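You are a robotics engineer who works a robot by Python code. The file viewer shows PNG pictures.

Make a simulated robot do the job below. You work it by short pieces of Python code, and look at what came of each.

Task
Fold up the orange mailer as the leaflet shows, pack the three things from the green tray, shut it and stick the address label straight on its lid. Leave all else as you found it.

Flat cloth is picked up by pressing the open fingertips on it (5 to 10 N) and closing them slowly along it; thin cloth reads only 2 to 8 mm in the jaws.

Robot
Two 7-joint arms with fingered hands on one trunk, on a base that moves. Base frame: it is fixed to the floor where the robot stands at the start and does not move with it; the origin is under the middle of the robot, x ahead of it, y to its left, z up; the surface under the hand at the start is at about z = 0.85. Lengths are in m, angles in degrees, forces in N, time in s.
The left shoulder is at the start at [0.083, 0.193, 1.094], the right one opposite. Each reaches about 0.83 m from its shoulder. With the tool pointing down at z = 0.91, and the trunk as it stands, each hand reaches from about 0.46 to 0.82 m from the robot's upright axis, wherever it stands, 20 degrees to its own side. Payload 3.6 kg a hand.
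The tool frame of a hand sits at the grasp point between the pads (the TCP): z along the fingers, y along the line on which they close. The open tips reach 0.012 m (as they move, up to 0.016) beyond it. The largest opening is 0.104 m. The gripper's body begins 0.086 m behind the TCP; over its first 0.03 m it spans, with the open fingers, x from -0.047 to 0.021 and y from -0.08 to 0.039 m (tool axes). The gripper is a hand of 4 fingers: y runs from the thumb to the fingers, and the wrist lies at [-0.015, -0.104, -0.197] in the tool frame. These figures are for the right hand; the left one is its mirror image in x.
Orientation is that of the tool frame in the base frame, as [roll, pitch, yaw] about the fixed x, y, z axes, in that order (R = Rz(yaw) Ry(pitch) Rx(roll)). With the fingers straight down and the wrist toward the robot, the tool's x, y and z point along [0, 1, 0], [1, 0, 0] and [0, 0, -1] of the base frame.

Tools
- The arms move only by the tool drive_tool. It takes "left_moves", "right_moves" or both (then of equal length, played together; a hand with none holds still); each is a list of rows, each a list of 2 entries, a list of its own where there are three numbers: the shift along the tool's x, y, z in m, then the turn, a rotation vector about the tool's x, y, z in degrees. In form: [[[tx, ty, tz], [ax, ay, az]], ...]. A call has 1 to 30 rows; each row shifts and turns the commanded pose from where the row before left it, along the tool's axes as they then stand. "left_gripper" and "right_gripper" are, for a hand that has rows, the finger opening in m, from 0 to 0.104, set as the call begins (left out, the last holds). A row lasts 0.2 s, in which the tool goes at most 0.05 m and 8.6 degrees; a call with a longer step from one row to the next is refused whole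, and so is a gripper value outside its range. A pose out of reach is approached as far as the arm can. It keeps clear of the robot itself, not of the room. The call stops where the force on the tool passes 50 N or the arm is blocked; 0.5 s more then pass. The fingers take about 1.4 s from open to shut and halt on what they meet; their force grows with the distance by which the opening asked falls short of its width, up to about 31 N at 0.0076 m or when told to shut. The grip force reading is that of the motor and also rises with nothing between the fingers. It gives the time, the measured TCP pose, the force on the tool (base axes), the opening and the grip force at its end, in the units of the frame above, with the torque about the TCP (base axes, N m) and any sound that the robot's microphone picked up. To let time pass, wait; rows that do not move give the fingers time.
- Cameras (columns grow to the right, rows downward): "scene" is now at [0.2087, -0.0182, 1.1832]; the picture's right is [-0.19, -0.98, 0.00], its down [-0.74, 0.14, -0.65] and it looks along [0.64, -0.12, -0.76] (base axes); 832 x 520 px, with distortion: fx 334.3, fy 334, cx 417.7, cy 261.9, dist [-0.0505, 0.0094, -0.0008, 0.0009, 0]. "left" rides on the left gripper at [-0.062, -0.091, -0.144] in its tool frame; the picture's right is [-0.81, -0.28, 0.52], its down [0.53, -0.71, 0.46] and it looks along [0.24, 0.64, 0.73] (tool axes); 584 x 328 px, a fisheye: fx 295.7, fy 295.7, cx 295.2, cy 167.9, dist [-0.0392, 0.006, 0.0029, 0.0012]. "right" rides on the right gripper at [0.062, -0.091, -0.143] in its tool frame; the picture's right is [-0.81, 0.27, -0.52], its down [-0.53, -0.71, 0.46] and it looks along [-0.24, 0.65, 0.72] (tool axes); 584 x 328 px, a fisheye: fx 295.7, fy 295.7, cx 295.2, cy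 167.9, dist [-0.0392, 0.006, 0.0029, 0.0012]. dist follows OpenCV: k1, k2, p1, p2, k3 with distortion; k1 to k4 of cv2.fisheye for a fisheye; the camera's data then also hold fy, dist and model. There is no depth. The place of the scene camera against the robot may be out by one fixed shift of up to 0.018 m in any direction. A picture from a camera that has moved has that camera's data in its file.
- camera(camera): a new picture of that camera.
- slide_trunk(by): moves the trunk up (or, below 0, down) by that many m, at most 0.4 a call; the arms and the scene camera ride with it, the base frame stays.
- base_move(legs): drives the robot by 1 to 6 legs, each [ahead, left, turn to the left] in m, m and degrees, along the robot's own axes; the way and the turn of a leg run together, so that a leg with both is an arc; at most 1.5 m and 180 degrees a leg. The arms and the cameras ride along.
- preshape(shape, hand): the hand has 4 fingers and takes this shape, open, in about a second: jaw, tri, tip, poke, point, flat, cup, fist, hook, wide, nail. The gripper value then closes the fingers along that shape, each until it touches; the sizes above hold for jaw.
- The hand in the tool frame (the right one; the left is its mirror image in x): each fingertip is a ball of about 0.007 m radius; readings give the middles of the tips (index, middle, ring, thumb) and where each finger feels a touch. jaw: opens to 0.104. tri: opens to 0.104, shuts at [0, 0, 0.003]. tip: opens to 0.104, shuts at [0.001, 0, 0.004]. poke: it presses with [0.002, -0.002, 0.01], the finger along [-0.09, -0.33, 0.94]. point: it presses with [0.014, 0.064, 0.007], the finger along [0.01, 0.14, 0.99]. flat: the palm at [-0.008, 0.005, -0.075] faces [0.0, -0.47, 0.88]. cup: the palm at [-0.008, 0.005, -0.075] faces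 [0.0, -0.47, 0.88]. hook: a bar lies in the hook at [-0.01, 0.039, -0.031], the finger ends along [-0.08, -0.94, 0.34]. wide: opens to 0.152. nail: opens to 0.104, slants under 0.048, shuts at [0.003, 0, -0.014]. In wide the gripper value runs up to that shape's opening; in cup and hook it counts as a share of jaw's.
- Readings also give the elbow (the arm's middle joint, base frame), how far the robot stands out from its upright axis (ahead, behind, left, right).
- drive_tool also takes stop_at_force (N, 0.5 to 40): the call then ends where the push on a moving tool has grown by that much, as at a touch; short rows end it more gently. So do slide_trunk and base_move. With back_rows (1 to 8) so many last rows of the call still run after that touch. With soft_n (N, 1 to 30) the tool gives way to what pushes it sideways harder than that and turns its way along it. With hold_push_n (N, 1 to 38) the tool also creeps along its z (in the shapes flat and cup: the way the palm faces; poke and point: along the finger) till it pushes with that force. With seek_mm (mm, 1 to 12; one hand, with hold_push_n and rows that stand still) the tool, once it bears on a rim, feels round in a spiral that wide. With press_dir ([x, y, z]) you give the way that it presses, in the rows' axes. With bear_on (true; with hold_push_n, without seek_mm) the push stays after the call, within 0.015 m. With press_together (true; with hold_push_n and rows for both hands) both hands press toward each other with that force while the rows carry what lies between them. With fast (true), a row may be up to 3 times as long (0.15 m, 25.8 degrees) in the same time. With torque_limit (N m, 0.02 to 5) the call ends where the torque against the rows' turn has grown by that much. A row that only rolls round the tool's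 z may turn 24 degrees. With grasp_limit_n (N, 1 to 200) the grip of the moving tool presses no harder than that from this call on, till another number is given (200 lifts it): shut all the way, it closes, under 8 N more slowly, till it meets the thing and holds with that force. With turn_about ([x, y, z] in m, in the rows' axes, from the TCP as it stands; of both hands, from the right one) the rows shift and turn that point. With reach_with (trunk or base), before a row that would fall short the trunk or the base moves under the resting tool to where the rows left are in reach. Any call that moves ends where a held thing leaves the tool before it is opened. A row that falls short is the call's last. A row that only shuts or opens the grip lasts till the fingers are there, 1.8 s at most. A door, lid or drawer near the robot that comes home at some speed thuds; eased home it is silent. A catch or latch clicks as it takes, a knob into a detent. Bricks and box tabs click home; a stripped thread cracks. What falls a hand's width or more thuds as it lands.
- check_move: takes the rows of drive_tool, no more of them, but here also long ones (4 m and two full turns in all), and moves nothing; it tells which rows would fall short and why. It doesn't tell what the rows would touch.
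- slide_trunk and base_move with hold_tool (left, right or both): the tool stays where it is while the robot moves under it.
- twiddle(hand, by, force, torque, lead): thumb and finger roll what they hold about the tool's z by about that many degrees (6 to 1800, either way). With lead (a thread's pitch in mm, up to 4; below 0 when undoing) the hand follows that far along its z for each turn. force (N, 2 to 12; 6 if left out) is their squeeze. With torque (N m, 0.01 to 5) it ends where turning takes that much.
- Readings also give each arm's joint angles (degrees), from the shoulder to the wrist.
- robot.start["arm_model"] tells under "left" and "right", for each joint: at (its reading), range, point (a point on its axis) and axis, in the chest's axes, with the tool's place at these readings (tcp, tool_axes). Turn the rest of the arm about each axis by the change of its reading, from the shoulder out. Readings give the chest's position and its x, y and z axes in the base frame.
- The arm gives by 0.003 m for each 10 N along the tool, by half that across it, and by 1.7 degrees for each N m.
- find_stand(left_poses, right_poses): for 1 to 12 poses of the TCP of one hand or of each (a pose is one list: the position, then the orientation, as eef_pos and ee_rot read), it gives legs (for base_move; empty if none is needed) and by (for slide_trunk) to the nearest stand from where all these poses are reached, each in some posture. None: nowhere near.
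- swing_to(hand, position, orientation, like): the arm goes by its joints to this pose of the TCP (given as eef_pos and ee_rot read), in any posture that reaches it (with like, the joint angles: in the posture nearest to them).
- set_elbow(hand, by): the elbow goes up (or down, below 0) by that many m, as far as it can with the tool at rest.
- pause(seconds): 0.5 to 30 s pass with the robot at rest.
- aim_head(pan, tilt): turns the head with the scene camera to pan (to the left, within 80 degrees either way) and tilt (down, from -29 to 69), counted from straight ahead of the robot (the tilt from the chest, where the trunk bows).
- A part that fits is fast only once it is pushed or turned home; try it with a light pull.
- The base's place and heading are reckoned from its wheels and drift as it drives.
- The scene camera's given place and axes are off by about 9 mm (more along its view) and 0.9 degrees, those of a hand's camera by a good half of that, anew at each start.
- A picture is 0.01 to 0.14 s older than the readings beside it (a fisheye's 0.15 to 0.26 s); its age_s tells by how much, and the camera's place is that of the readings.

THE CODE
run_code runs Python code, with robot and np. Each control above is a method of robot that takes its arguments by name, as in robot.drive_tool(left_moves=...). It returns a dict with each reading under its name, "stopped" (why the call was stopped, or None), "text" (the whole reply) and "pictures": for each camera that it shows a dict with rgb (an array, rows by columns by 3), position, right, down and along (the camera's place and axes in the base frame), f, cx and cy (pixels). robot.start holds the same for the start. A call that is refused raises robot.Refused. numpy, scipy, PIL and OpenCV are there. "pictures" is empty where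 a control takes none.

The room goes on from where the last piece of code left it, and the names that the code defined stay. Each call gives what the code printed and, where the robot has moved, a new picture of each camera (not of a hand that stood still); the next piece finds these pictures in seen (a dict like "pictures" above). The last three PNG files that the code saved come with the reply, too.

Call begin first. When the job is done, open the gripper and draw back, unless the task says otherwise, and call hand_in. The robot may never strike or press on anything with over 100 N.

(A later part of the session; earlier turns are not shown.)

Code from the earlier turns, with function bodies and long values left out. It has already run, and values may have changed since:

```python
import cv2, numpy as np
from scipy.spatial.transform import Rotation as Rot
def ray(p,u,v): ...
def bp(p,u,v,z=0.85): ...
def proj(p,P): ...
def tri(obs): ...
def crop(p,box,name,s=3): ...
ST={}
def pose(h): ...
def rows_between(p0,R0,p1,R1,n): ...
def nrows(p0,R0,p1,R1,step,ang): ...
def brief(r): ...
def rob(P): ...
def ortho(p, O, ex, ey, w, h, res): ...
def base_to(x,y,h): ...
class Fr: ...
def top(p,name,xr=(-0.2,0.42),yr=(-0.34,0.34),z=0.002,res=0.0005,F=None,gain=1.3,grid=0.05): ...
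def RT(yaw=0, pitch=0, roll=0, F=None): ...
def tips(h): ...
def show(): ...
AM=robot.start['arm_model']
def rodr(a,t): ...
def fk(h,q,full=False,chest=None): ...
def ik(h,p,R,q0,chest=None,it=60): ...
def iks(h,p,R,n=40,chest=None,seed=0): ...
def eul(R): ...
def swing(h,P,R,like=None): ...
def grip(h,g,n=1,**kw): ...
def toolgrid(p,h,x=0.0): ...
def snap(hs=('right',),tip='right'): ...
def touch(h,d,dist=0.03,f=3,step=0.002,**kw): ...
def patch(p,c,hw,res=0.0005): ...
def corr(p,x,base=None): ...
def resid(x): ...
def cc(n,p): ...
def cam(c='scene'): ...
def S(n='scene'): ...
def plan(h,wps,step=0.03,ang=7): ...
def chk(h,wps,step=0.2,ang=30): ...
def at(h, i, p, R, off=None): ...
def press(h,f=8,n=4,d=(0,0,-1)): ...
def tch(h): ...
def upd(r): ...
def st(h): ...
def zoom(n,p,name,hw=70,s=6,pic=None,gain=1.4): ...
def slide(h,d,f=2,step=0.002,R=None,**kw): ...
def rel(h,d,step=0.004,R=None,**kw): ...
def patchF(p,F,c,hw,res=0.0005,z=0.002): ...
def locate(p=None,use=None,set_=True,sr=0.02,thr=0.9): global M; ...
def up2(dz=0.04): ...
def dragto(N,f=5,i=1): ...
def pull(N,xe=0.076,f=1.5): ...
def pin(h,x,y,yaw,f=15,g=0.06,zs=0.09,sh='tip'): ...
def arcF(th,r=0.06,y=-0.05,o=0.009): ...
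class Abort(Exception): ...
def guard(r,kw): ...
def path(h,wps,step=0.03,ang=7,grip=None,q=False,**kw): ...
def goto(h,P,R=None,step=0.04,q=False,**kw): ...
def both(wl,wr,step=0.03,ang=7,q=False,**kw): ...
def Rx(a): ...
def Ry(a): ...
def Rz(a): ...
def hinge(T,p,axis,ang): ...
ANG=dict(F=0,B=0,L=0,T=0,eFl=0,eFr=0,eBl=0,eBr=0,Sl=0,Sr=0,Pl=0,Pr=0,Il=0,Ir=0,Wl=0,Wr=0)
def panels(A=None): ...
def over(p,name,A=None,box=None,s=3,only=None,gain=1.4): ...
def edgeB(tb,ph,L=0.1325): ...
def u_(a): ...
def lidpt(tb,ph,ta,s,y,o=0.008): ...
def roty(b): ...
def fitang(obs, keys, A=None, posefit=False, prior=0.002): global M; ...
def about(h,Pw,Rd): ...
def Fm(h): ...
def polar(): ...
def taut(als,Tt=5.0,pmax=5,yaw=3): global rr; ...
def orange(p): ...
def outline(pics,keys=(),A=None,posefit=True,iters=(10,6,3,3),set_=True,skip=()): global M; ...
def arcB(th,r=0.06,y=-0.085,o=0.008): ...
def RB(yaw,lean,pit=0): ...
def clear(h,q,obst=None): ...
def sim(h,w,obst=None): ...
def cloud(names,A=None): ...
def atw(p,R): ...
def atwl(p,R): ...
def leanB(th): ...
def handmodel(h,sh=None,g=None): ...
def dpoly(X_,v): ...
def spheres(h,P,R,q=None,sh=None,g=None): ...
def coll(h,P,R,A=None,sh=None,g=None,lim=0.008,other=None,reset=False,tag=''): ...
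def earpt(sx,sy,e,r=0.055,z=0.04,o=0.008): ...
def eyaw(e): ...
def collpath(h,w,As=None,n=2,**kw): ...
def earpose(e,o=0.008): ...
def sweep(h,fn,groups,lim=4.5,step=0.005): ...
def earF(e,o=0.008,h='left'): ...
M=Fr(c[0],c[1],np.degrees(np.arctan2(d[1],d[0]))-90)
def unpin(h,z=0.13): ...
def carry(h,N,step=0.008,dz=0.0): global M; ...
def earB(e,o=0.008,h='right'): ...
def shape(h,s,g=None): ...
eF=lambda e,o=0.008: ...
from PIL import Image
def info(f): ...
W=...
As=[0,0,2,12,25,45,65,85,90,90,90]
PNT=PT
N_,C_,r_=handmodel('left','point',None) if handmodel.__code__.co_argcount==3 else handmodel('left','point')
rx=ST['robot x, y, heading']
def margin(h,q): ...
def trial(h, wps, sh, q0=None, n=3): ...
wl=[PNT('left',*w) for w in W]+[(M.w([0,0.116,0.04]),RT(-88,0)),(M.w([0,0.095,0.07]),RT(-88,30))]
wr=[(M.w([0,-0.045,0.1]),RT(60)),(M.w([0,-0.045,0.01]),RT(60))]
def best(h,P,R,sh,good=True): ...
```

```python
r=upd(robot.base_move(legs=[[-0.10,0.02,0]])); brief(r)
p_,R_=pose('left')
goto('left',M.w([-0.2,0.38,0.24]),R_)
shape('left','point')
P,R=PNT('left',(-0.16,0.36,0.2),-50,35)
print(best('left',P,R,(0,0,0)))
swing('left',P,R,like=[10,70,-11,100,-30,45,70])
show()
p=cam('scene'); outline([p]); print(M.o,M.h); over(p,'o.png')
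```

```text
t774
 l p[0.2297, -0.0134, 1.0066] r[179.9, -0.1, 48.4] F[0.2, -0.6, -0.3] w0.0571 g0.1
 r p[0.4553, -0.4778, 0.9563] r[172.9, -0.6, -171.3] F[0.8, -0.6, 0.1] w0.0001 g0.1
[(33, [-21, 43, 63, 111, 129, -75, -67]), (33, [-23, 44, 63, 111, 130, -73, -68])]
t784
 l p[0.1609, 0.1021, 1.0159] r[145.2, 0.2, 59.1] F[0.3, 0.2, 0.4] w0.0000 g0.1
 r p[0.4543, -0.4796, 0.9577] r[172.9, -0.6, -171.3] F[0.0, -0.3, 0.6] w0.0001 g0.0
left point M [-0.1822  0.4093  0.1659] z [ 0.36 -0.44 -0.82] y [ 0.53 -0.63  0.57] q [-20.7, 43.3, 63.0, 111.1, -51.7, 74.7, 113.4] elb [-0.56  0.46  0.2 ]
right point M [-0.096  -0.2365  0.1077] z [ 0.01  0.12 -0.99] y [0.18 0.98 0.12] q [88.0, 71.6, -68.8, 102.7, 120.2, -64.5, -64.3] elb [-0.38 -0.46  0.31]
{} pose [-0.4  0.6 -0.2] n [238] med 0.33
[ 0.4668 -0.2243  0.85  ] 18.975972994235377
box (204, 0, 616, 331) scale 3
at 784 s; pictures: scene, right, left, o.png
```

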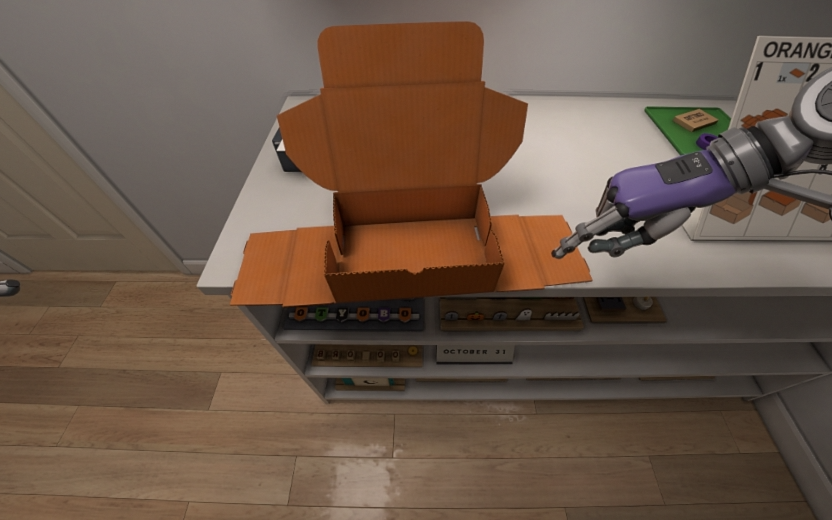

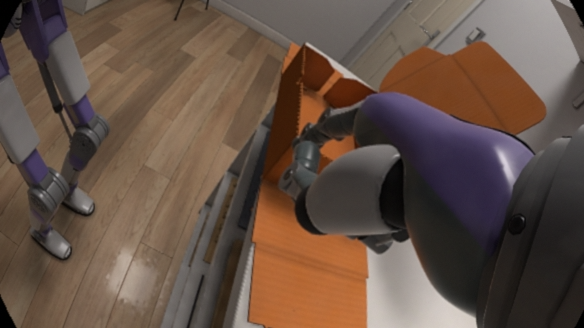

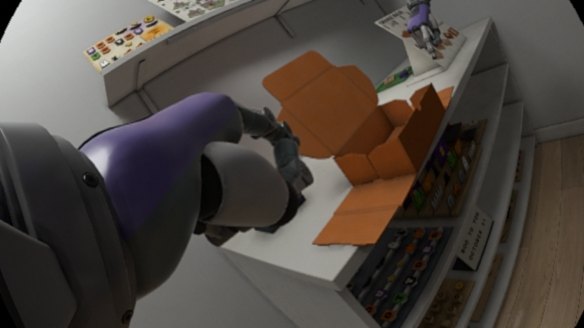

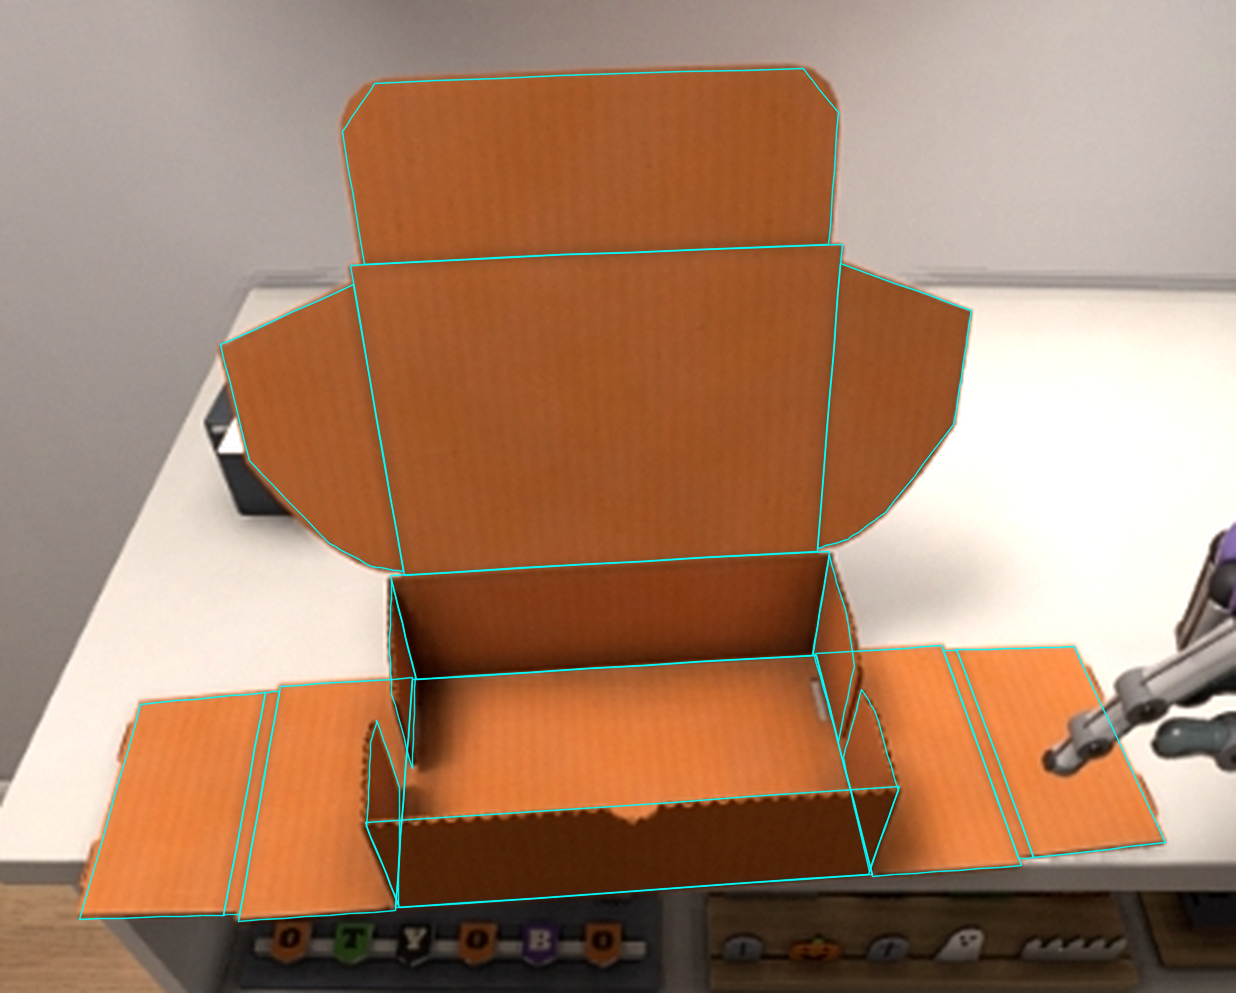

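```python
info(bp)
for u,v in [(204+40/3,861/3),(204+1200/3,863/3),(204+3/3,800/3)]:
    print(M.l(bp(p,u,v,0.85)))
path('right',[(M.w([-0.08,-0.2,0.15]),RT(70)),(M.w([-0.005,-0.04,0.13]),RT(60))])
pin('right',0.0,-0.04,60,f=26)
W=[((-0.10,0.30,0.06),-50,38),((-0.085,0.29,-0.025),-50,40),((-0.055,0.256,-0.025),-50,42),((-0.052,0.25,0.012),-50,42),((-0.04,0.235,0.045),-60,42),((-0.035,0.205,0.085),-70,42),((-0.03,0.165,0.115),-75,42),((-0.03,0.125,0.13),-75,42),((-0.03,0.085,0.125),-75,35),((-0.03,0.065,0.09),-75,20)]
sim('left',[PNT('left',*w) for w in W])
chk('left',[PNT('left',*w) for w in W])
```

```text
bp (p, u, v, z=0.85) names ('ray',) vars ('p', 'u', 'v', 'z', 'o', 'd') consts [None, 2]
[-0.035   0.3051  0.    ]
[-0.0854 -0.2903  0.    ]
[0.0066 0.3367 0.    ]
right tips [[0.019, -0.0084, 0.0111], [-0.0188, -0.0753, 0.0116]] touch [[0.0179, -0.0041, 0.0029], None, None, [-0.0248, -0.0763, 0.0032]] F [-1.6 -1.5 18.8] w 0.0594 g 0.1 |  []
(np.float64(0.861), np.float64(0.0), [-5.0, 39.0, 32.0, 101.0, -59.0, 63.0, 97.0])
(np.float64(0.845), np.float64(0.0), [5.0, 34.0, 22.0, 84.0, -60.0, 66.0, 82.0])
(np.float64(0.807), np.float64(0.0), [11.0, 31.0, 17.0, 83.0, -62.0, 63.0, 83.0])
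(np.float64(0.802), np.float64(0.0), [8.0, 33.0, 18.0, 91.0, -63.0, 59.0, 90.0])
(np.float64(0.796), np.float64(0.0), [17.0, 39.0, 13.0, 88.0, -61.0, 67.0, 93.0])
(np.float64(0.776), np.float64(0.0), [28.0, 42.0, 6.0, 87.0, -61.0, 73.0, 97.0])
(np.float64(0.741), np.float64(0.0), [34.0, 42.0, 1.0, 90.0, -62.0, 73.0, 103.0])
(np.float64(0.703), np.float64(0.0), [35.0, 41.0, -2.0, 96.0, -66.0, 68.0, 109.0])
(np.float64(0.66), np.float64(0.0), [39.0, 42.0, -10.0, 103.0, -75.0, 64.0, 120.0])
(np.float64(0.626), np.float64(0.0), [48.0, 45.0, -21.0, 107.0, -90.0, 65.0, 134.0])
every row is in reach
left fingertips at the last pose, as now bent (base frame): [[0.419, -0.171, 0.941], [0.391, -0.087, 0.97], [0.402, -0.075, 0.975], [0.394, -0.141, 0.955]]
at 794 s; pictures: scene, right
```

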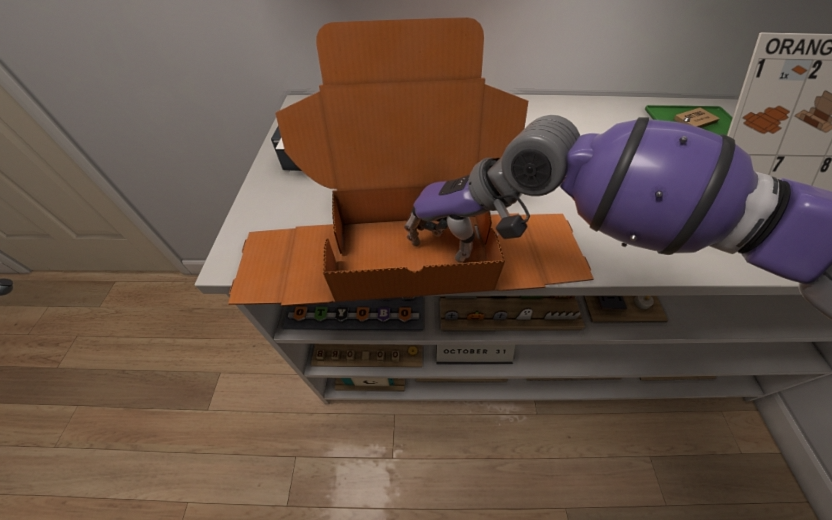

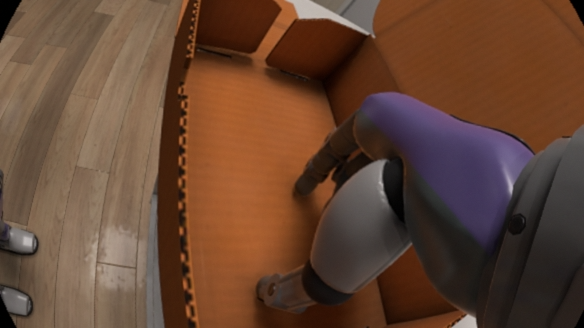

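```python
press('right',26); st('right')
path('left',[PNT('left',(-0.12,0.32,0.05),-50,38),PNT('left',(-0.105,0.305,-0.03),-50,42)],step=0.03)
path('left',[PNT('left',(-0.056,0.252,-0.032),-50,42)],step=0.008); st('left')
path('left',[PNT('left',(-0.055,0.25,-0.01),-50,42)],step=0.004); st('left')
path('left',[PNT('left',(-0.053,0.246,0.014),-50,42)],step=0.004); st('left'); st('right')
```

```text
right tips [[0.0185, -0.0072, 0.0106], [-0.0194, -0.074, 0.0097]] touch [[0.0175, -0.003, 0.0019], None, None, [-0.0244, -0.0756, 0.0018]] F [-3.4 -3.6 26.5] w 0.0603 g 0.1 |  []
left tips [[-0.0551, 0.2515, -0.03], [-0.0858, 0.2801, -0.0318]] touch [None, None, None, None] F [-0.6  0.1  0.2] w 0.0 g 0.1 |  []
left tips [[-0.0526, 0.2525, -0.0083], [-0.0832, 0.2799, -0.009]] touch [[-0.0692, 0.2764, 0.0213], None, None, None] F [-1.6 -0.1 -0.5] w 0.0 g 0.1 |  []
left tips [[-0.0545, 0.2459, 0.0152], [-0.0851, 0.2747, 0.0134]] touch [[-0.0699, 0.2701, 0.0427], None, None, None] F [0.1 0.3 0.2] w 0.0 g 0.1 |  []
right tips [[0.0204, -0.0064, 0.0112], [-0.0168, -0.0699, 0.0115]] touch [[0.0192, -0.0023, 0.0046], None, None, [-0.024, -0.073, 0.004]] F [ 0.4  1.5 27.5] w 0.0589 g 0.1 |  []
at 805 s; pictures: scene, left
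```

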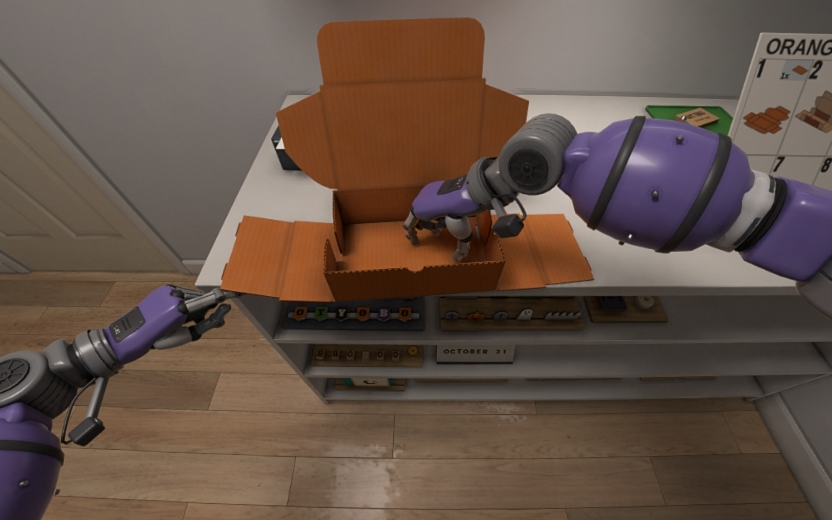

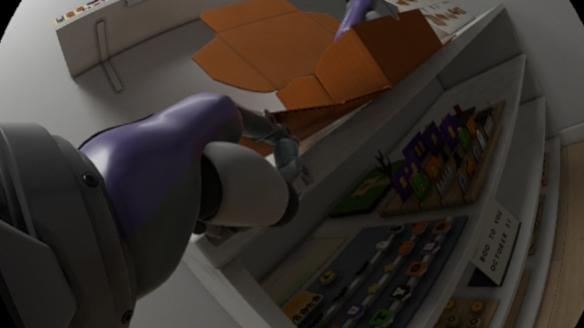

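```python
for w in [((-0.045,0.238,0.034),-58,42),((-0.038,0.222,0.058),-66,42),((-0.034,0.2,0.08),-70,42),((-0.032,0.175,0.098),-72,42)]:
    path('left',[PNT('left',*w)],step=0.006,ang=3); st('left')
st('right')
```

```text
left tips [[-0.0438, 0.2405, 0.0343], [-0.0701, 0.2715, 0.033]] touch [[-0.0603, 0.2621, 0.0649], None, None, None] F [-0.2  0.8  0.7] w 0.0959 g 0.1 |  []
left tips [[-0.0383, 0.2222, 0.0575], [-0.0595, 0.2573, 0.0569]] touch [[-0.0409, 0.2174, 0.0636], None, None, None] F [-0.2  0.9 -0.4] w 0.0002 g 0.0 |  []
left tips [[-0.0353, 0.2028, 0.08], [-0.054, 0.2393, 0.0793]] touch [[-0.0369, 0.1935, 0.0804], None, None, None] F [-0.1  1.4 -0.3] w 0.0958 g 0.0 |  []
left tips [[-0.0319, 0.1762, 0.0967], [-0.0505, 0.2142, 0.0954]] touch [[-0.0343, 0.1677, 0.0962], None, None, None] F [-0.3  0.4 -0.2] w 0.0958 g 0.0 |  []
right tips [[0.0219, -0.0049, 0.0095], [-0.0167, -0.069, 0.0106]] touch [[0.0212, 0.0006, 0.0027], None, None, [-0.0222, -0.07, 0.0027]] F [ 2.7  1.  24.6] w 0.0624 g 0.0 |  []
at 811 s; pictures: scene, right, left
```

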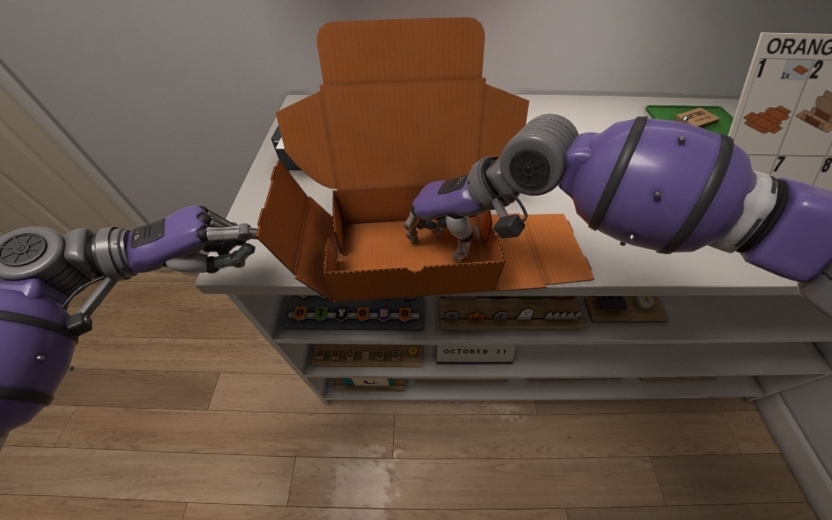

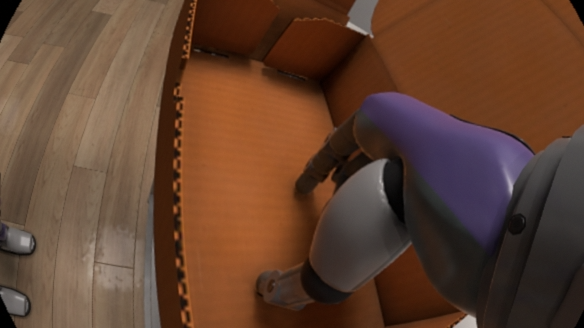

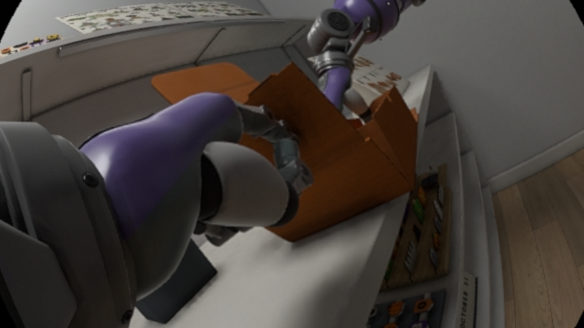

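```python
ps=[S('scene'),S('left')]
A=dict(ANG); A.update(Sl=52,Pl=15,Il=15)
r=outline(ps,keys=('Sl','Pl','Il'),A=A)
print(ANG)
over(ps[0],'o.png'); over(ps[1],'o2.png')
```

```text
{'Sl': 60.7, 'Pl': 11.4, 'Il': 1.3} pose [-0.6  0.1 -0. ] n [216, 60] med 0.5
{'F': 89, 'B': 86.7, 'L': -13.0, 'T': -0.4, 'eFl': 87, 'eFr': 89, 'eBl': 92.5, 'eBr': 90, 'Sl': 60.7, 'Sr': 0, 'Pl': 11.4, 'Pr': 0, 'Il': 1.3, 'Ir': 0, 'Wl': 0, 'Wr': 0}
box (230, 0, 618, 327) scale 3
box (122, 35, 441, 266) scale 4
at 811 s; pictures: o.png, o2.png
```

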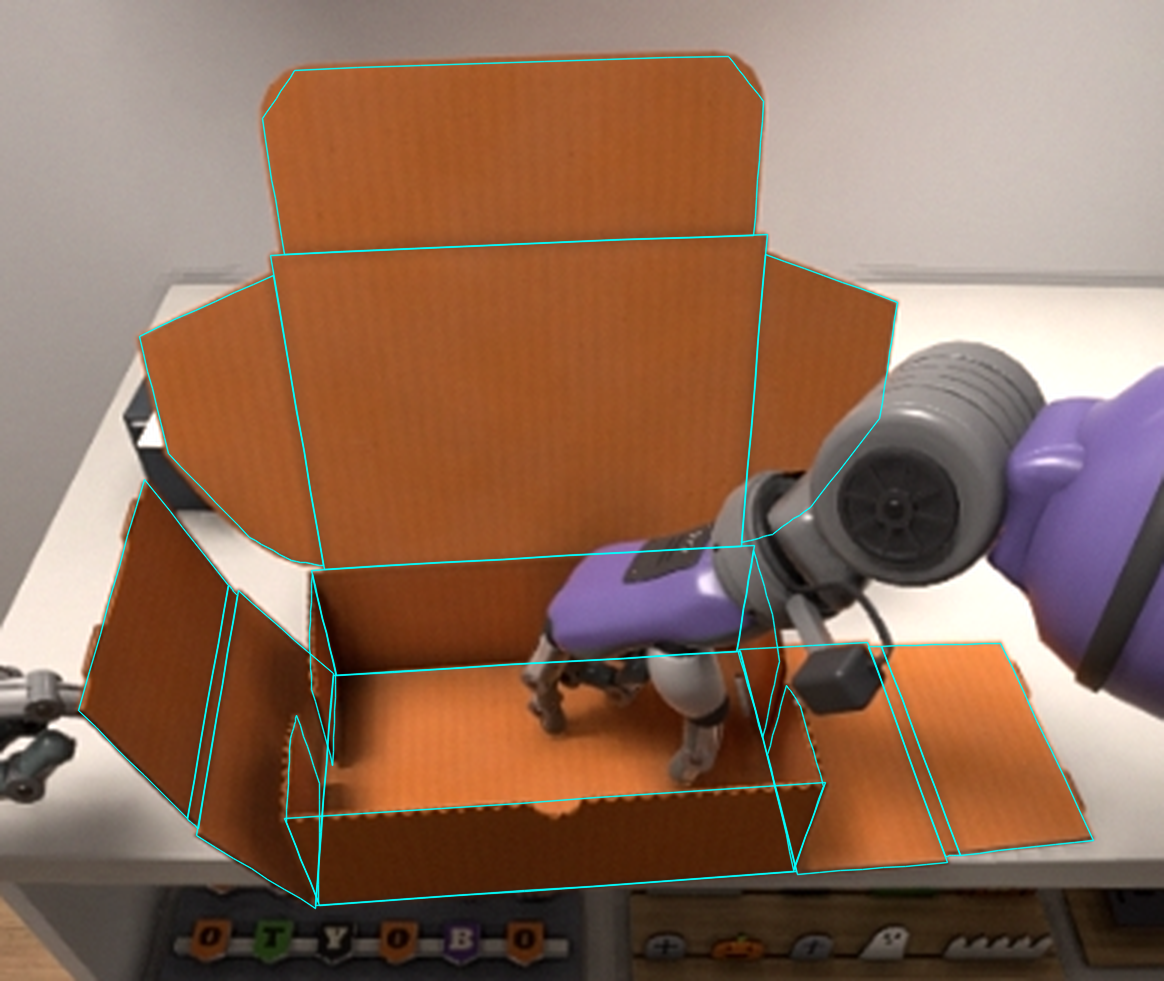

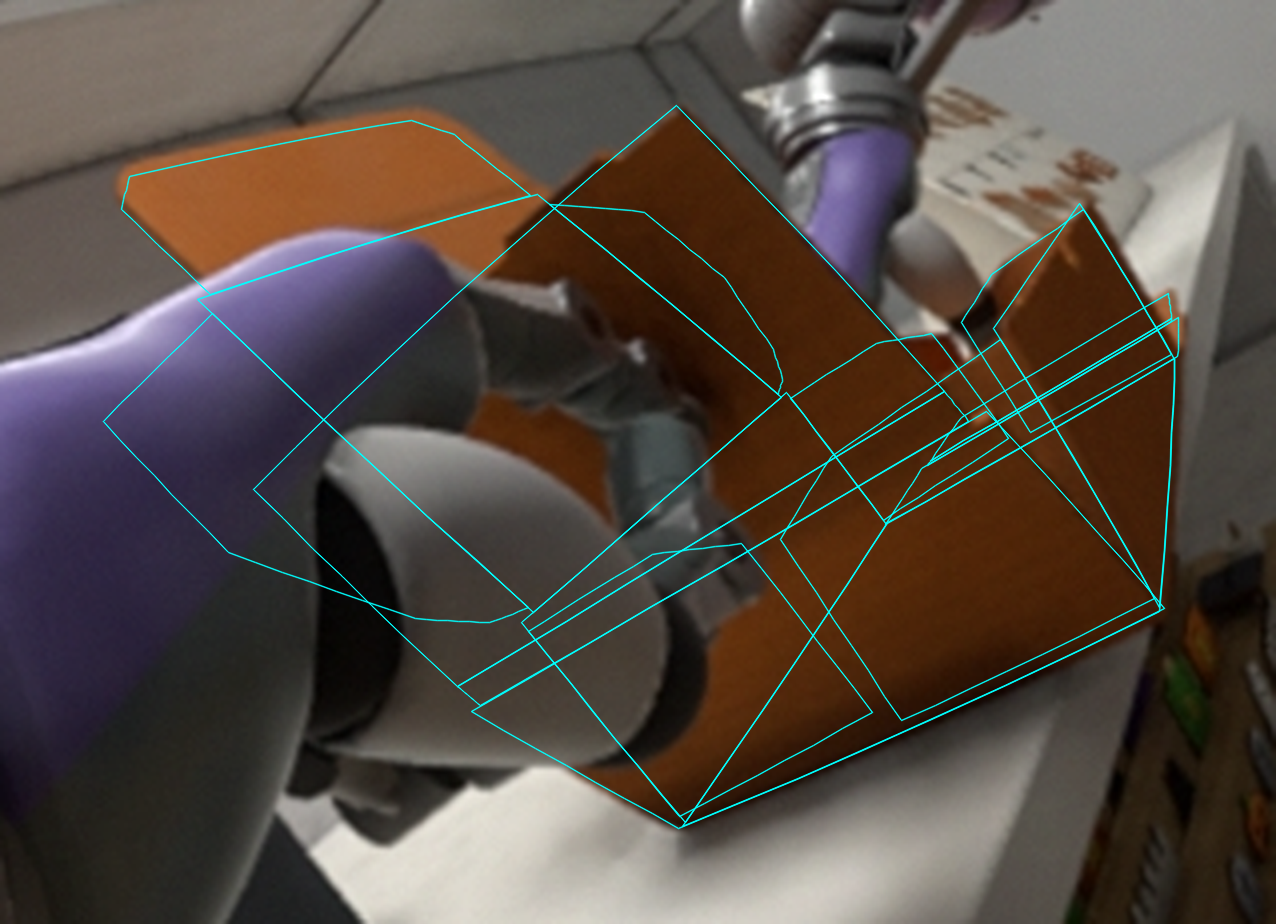

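```python
def topc(th,d=0.057,s=1,x=-0.03,off=0.008):
    t=np.radians(th)
    return (x,s*(0.119-d*np.sin(t)+off*np.cos(t)),0.078+d*np.cos(t)+off*np.sin(t))
for w in [((-0.03,0.15,0.12),-74,42),(topc(0),-75,42),(topc(15),-75,42),(topc(30),-75,40),(topc(45),-75,36),(topc(60),-75,32)]:
    path('left',[PNT('left',*w)],step=0.005,ang=3); st('left')
    if np.linalg.norm(Fm('left'))>7: break
st('right')
```

```text
left tips [[-0.0275, 0.1497, 0.122], [-0.0433, 0.1875, 0.121]] touch [[-0.0284, 0.1411, 0.1213], None, None, None] F [ 0.4  0.2 -0.5] w 0.0958 g 0.1 |  []
left tips [[-0.0298, 0.1292, 0.1364], [-0.0457, 0.1682, 0.1347]] touch [[-0.0325, 0.1203, 0.1359], None, None, None] F [0.2 1.7 1.2] w 0.0 g 0.0 |  []
left tips [[-0.0275, 0.1115, 0.1347], [-0.0439, 0.1504, 0.1337]] touch [[-0.0303, 0.1036, 0.1344], None, None, None] F [-1.3  2.  -0.1] w 0.0 g 0.1 |  []
left tips [[-0.0289, 0.0985, 0.1318], [-0.0451, 0.1377, 0.1318]] touch [[-0.0325, 0.0907, 0.131], None, None, None] F [0.5 1.5 0.3] w 0.0 g 0.0 |  []
left tips [[-0.0283, 0.0848, 0.1243], [-0.0446, 0.1237, 0.1272]] touch [[-0.0317, 0.076, 0.1237], None, None, None] F [0.  1.7 0.4] w 0.0 g 0.1 |  []
left tips [[-0.0283, 0.0765, 0.115], [-0.0443, 0.1141, 0.1213]] touch [[-0.0301, 0.0711, 0.1109], None, None, None] F [-0.   1.7  1.2] w 0.096 g 0.0 |  []
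right tips [[0.0218, -0.0053, 0.011], [-0.016, -0.0691, 0.0111]] touch [[0.0215, -0.0008, 0.0028], None, None, [-0.0218, -0.0703, 0.0034]] F [ 2.7  1.7 24.5] w 0.0611 g 0.1 |  []
at 820 s; pictures: scene, left
```

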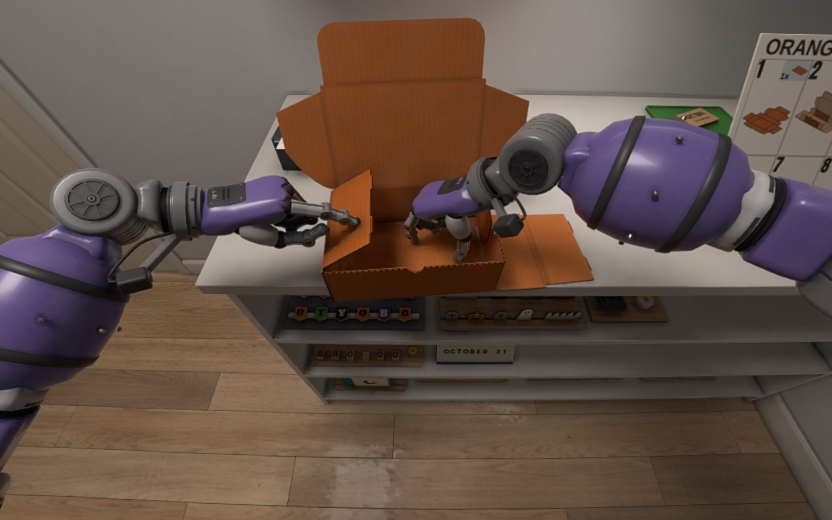

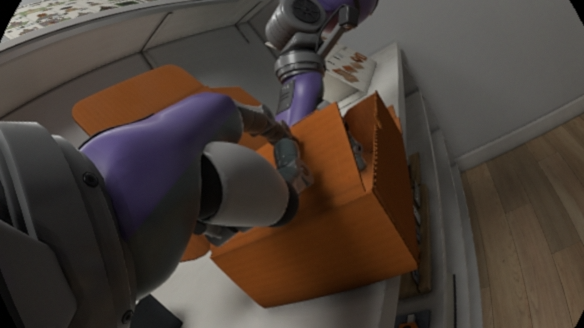

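```python
for w in [(topc(75),-75,25),(topc(90),-75,15),(topc(100),-75,7),(topc(110),-75,0)]:
    path('left',[PNT('left',*w)],step=0.004,ang=3); st('left')
    if np.linalg.norm(Fm('left'))>7: break
st('right')
p=cam('right'); Image.fromarray(p['rgb']).resize((1168,656),Image.LANCZOS).save('r.png')
```

```text
left tips [[-0.0303, 0.0642, 0.1013], [-0.0451, 0.102, 0.1128]] touch [[-0.0291, 0.0627, 0.0973], None, None, None] F [-0.5  0.5  1.4] w 0.0002 g 0.1 |  []
left tips [[-0.0291, 0.0612, 0.0886], [-0.0442, 0.0962, 0.1051]] touch [[-0.0292, 0.0614, 0.0834], None, None, None] F [-0.3 -0.5  1.5] w 0.096 g 0.1 |  []
left tips [[-0.0292, 0.0654, 0.0755], [-0.0438, 0.096, 0.0986]] touch [[-0.0299, 0.0648, 0.0704], None, None, None] F [-0.1 -0.5  1.6] w 0.0 g 0.0 |  []
left tips [[-0.0284, 0.0627, 0.0676], [-0.0422, 0.0905, 0.0945]] touch [[-0.0279, 0.0629, 0.0629], None, None, None] F [0.2 0.7 1.9] w 0.0958 g 0.1 |  []
right tips [[0.021, -0.0058, 0.011], [-0.0161, -0.0697, 0.0106]] touch [[0.0198, -0.0018, 0.0019], None, None, [-0.0219, -0.0719, 0.0025]] F [ 1.9  1.7 25.1] w 0.0586 g 0.0 |  []
at 825 s; pictures: scene, left, r.png
```

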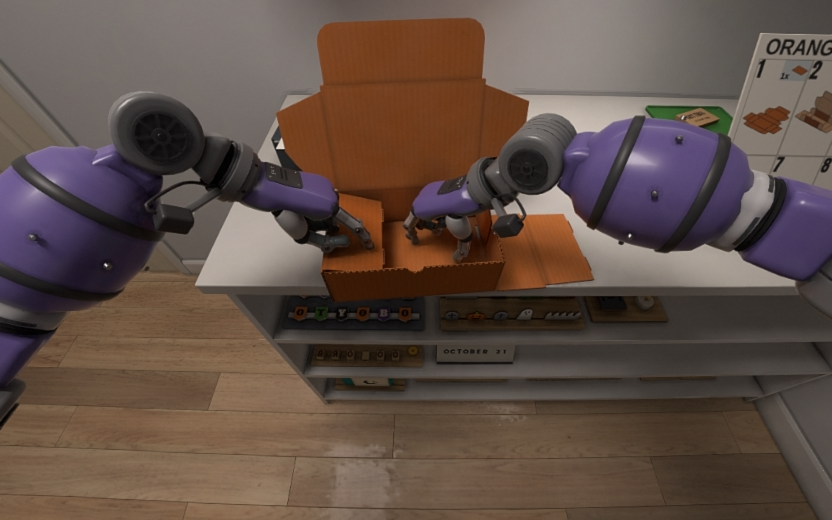

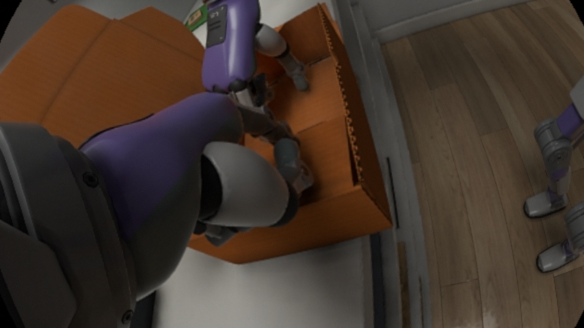

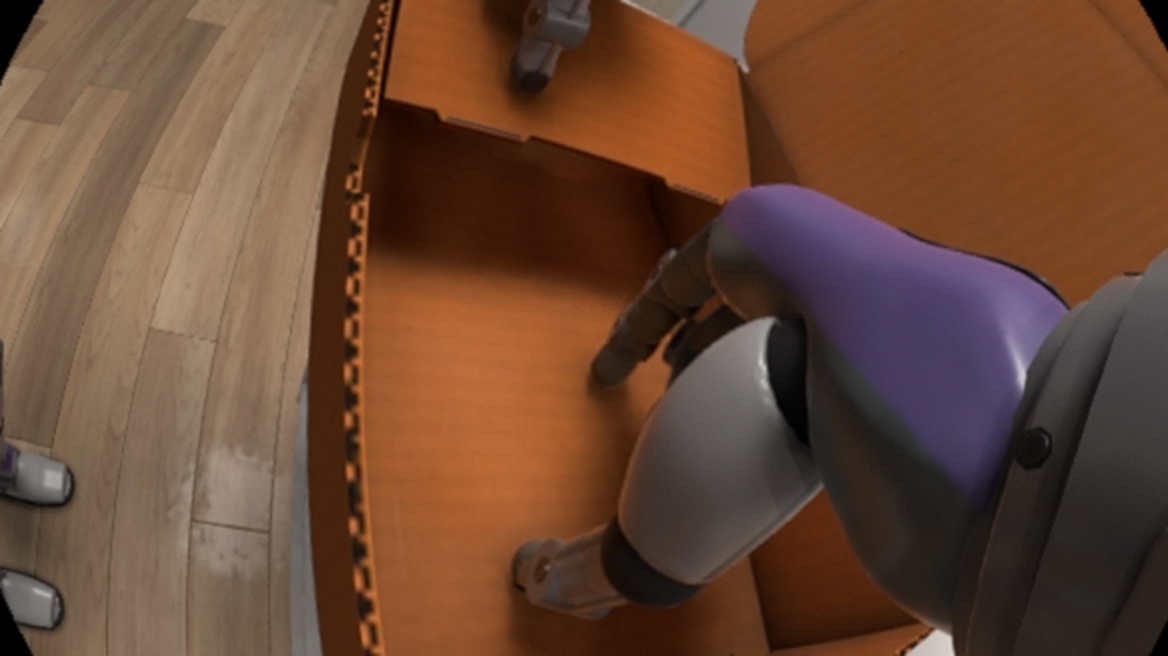

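```python
path('left',[PNT('left',topc(120,d=0.06),-75,-4)],step=0.004,ang=3); st('left')
path('left',[PNT('left',topc(100),-75,3),PNT('left',topc(80),-75,15),PNT('left',topc(55),-75,20),PNT('left',(-0.03,0.11,0.135),-75,22),PNT('left',(-0.03,0.15,0.15),-75,25),PNT('left',(-0.03,0.18,0.17),-75,25)],step=0.008,ang=4); st('left')
```

```text
left tips [[-0.0296, 0.0666, 0.0567], [-0.043, 0.0925, 0.0856]] touch [[-0.0304, 0.0684, 0.0514], None, None, None] F [ 0.4 -0.   2.1] w 0.0958 g 0.0 |  []
left tips [[-0.0271, 0.1789, 0.1684], [-0.0425, 0.2166, 0.1802]] touch [None, None, None, None] F [-0.2  0.3  0.2] w 0.0001 g 0.1 |  []
at 831 s; pictures: scene, left
```

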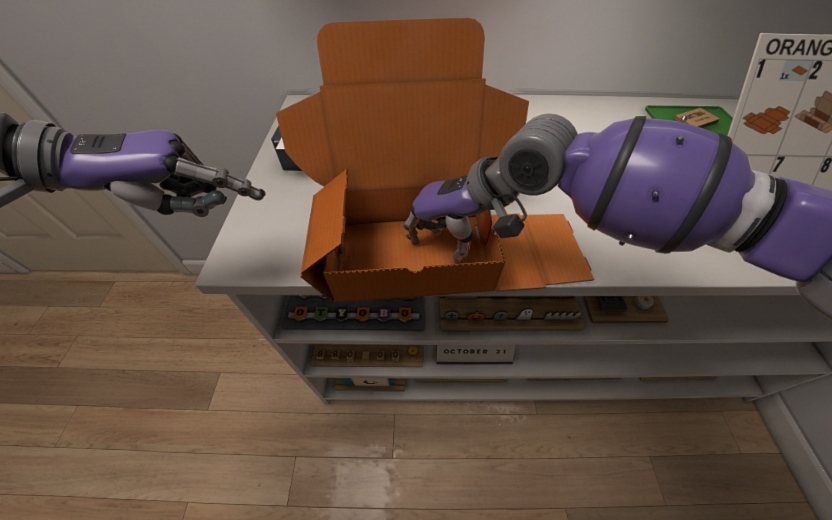

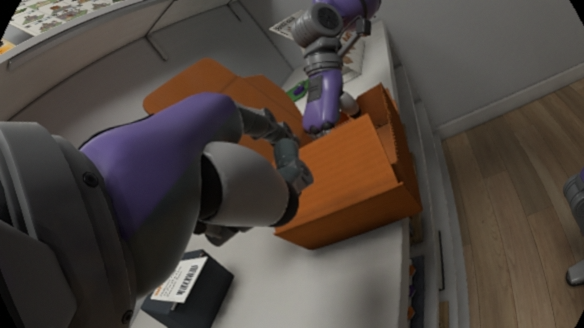

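```python
ps=[S('scene'),S('left')]
A=dict(ANG); A.update(Sl=60,Pl=45,Il=30)
r=outline(ps,keys=('Sl','Pl','Il'),A=A)
over(ps[0],'o.png',box=(280,150,440,320),s=6); over(ps[1],'o2.png',box=(250,70,440,270),s=5)
for k in ('Sl','Il'): print(k,np.round(panels()[k],4).tolist())
```

```text
{'Sl': 67.4, 'Pl': 44.9, 'Il': 45.3} pose [ 0.8 -0.   0. ] n [250, 116] med 0.39
box (280, 150, 440, 320) scale 6
box (250, 70, 440, 270) scale 5
Sl [[-0.078, 0.119, 0.001], [-0.078, 0.1486, 0.0721], [0.078, 0.1486, 0.0721], [0.078, 0.119, 0.001]]
Il [[-0.074, 0.1456, 0.0795], [-0.071, 0.079, 0.1069], [0.071, 0.079, 0.1069], [0.074, 0.1456, 0.0795]]
at 831 s; pictures: o.png, o2.png
```

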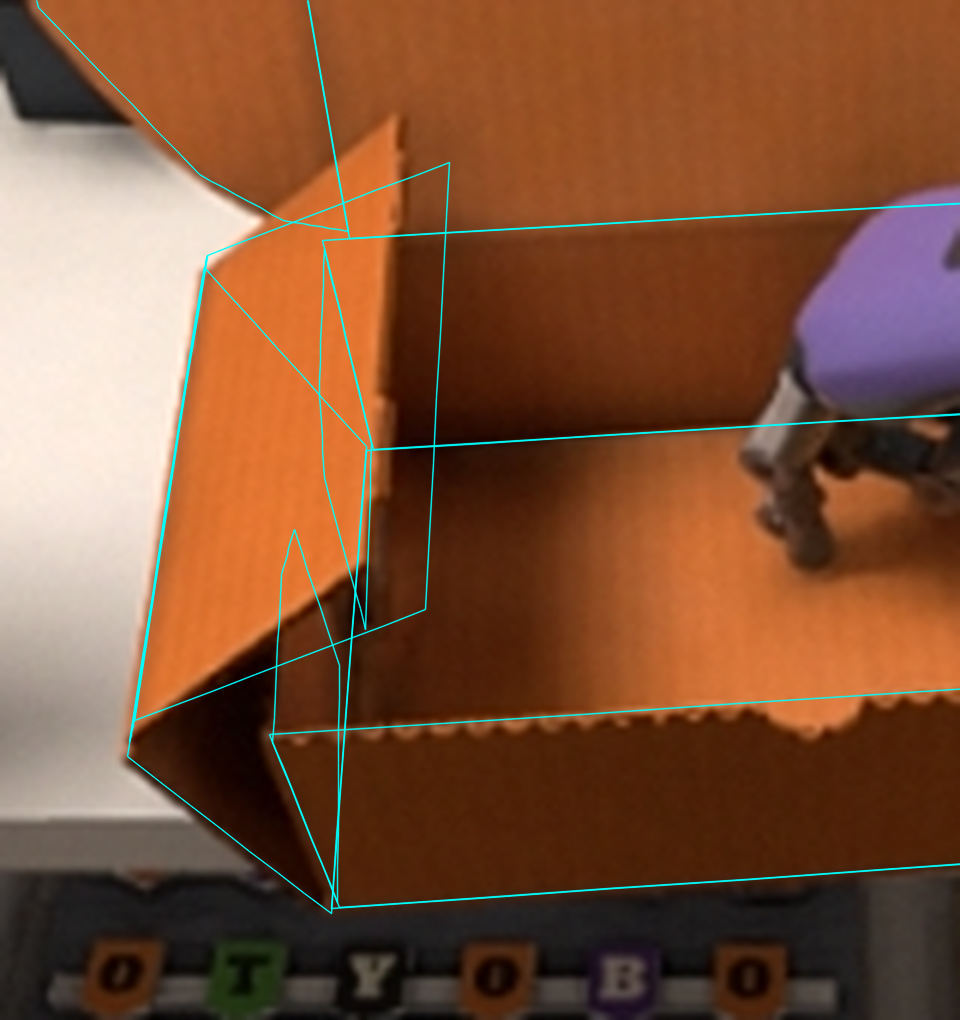

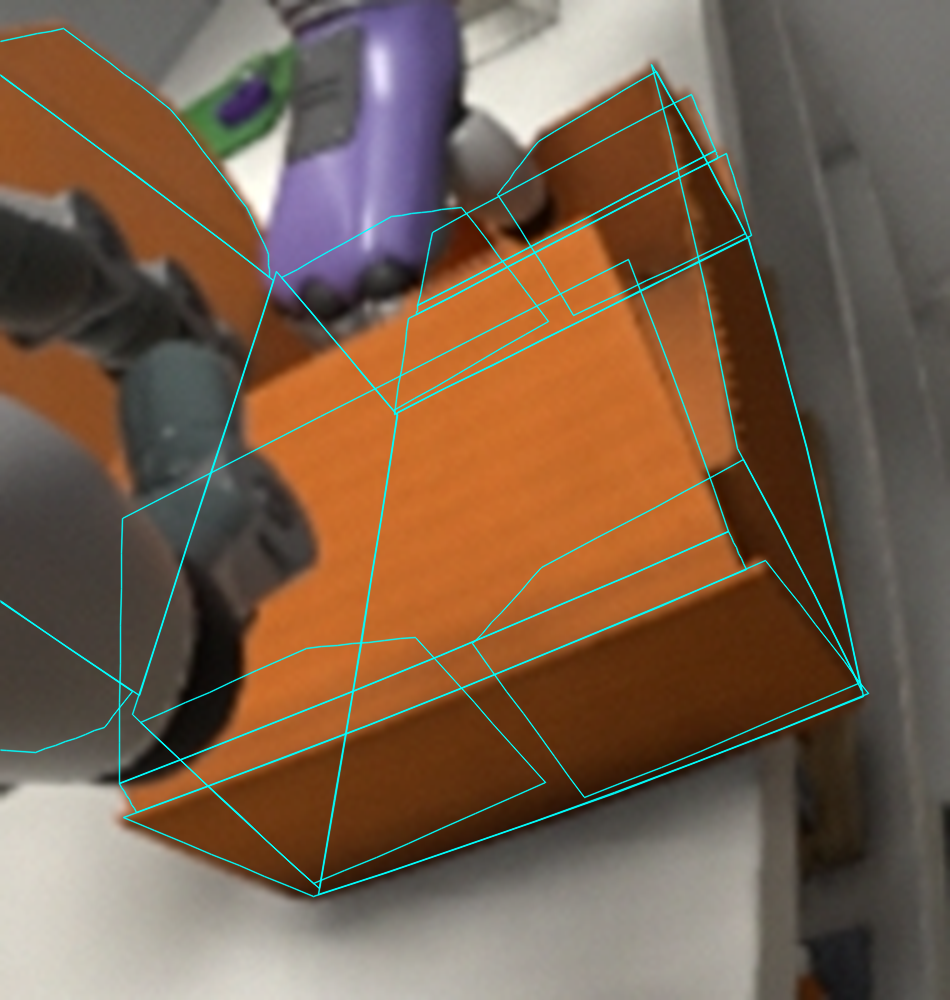

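```python
ANG.update(Sl=66,Pl=62,Il=12)
shape('left','jaw',0.085)
print(ST['left_fingertips'])
def jawF(h,F,yaw,pit,x=-0.008):
    # middle finger tip at (y,z)=F
    o=np.array(ST[h+'_fingertips'][1]); o=np.array([0,o[1],o[2]])
    R=RT(yaw,pit); return (M.w([x,F[0],F[1]])-R.apply(o),R)
wl=[jawF('left',(0.14,0.15),-88,25),jawF('left',(0.115,0.125),-88,25),jawF('left',(0.085,0.112),-88,27),jawF('left',(0.069,0.095),-88,29),jawF('left',(0.064,0.08),-88,30)]
As=[dict(ANG),dict(ANG),dict(ANG,Sl=82,Pl=60),dict(ANG,Sl=88,Pl=65),dict(ANG,Sl=88,Pl=80,Il=15)]
for i,(w,A) in enumerate(zip(wl,As)): coll('left',*w,A,reset=(i==0),tag=str(i),other=True)
chk('left',wl)
```

```text
[[-0.0058, 0.0496, 0.0042], [0.0113, 0.0502, 0.0035], [0.0265, 0.0512, -0.0006], [-0.0004, -0.0501, 0.0026]]
Traceback (most recent call last):
  File "code117", line 10, in <module>
    for i,(w,A) in enumerate(zip(wl,As)): coll('left',*w,A,reset=(i==0),tag=str(i),other=True)
                                          ~~~~^^^^^^^^^^^^^^^^^^^^^^^^^^^^^^^^^^^^^^^^^^^^^^^^
  File "code75", line 57, in coll
    _,C2,r2=spheres(o,*other); D['otherhand']=(np.linalg.norm(C[:,None]-C2[None],axis=2)-r2[None]).min(1)-r
            ~~~~~~~^^^^^^^^^^
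TypeError: Value after * must be an iterable, not bool
at 834 s; pictures: scene, left
```

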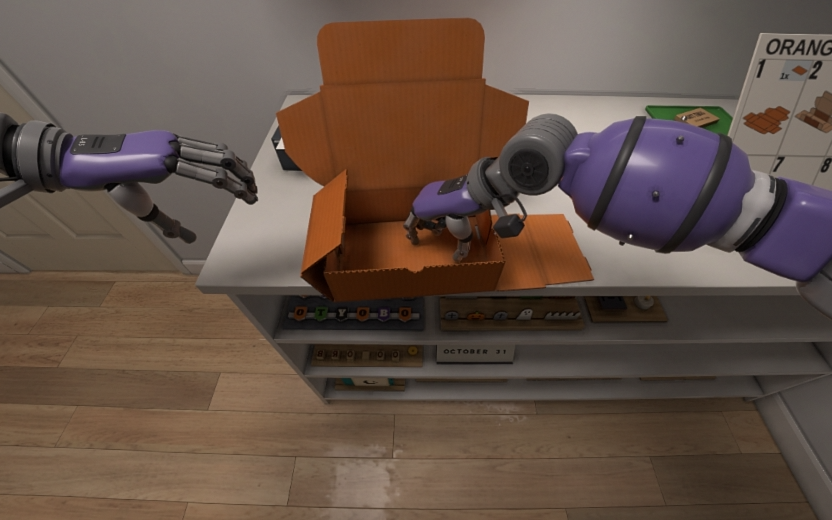

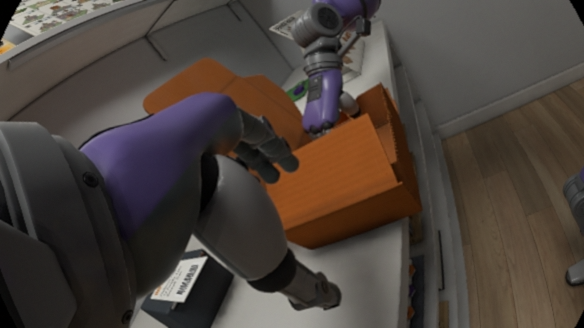

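```python
for i,(w,A) in enumerate(zip(wl,As)): coll('left',*w,A,reset=(i==0),tag=str(i),other=pose('right'))
chk('left',wl)
path('left',wl[:1],step=0.015,ang=4)
for w in wl[1:]:
    path('left',[w],step=0.005,ang=3); st('left')
    if np.linalg.norm(Fm('left'))>7: break
```

```text
0 ikerr 0.000 lim j6 31 | 
1 ikerr 0.000 lim j6 34 | 
2 ikerr 0.000 lim j6 37 | Il:index2 2,middle 2,ring 6
3 ikerr 0.000 lim j6 39 | Il:index2 -7,middle -7,ring -3
4 ikerr 0.000 lim j6 40 | Il:index2 -6,middle -6,ring -3
every row is in reach
left fingertips at the last pose, as now bent (base frame): [[0.433, -0.168, 0.93], [0.45, -0.162, 0.93], [0.464, -0.156, 0.934], [0.408, -0.085, 0.881]]
left tips [[-0.0147, 0.1145, 0.1201], [-0.0129, 0.2055, 0.0791]] touch [None, None, None, None] F [0.2 0.  0.3] w 0.0823 g 0.0 |  []
left tips [[-0.0132, 0.0836, 0.1115], [-0.0104, 0.1736, 0.0682]] touch [None, [-0.0, 0.0792, 0.1052], None, None] F [ 0.1 -0.9 -0.1] w 0.0823 g 0.1 |  []
left tips [[-0.0145, 0.0703, 0.0942], [-0.0125, 0.1584, 0.0472]] touch [None, [-0.0019, 0.0652, 0.0884], None, None] F [ 0.5 -0.4  1.3] w 0.083 g 0.0 |  []
left tips [[-0.0119, 0.0639, 0.0807], [-0.0091, 0.1512, 0.0318]] touch [[-0.0126, 0.0646, 0.0743], [0.0043, 0.0655, 0.074], None, None] F [ 0.6 -0.4  0.9] w 0.0844 g 0.0 |  []
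at 842 s; pictures: scene, left
```

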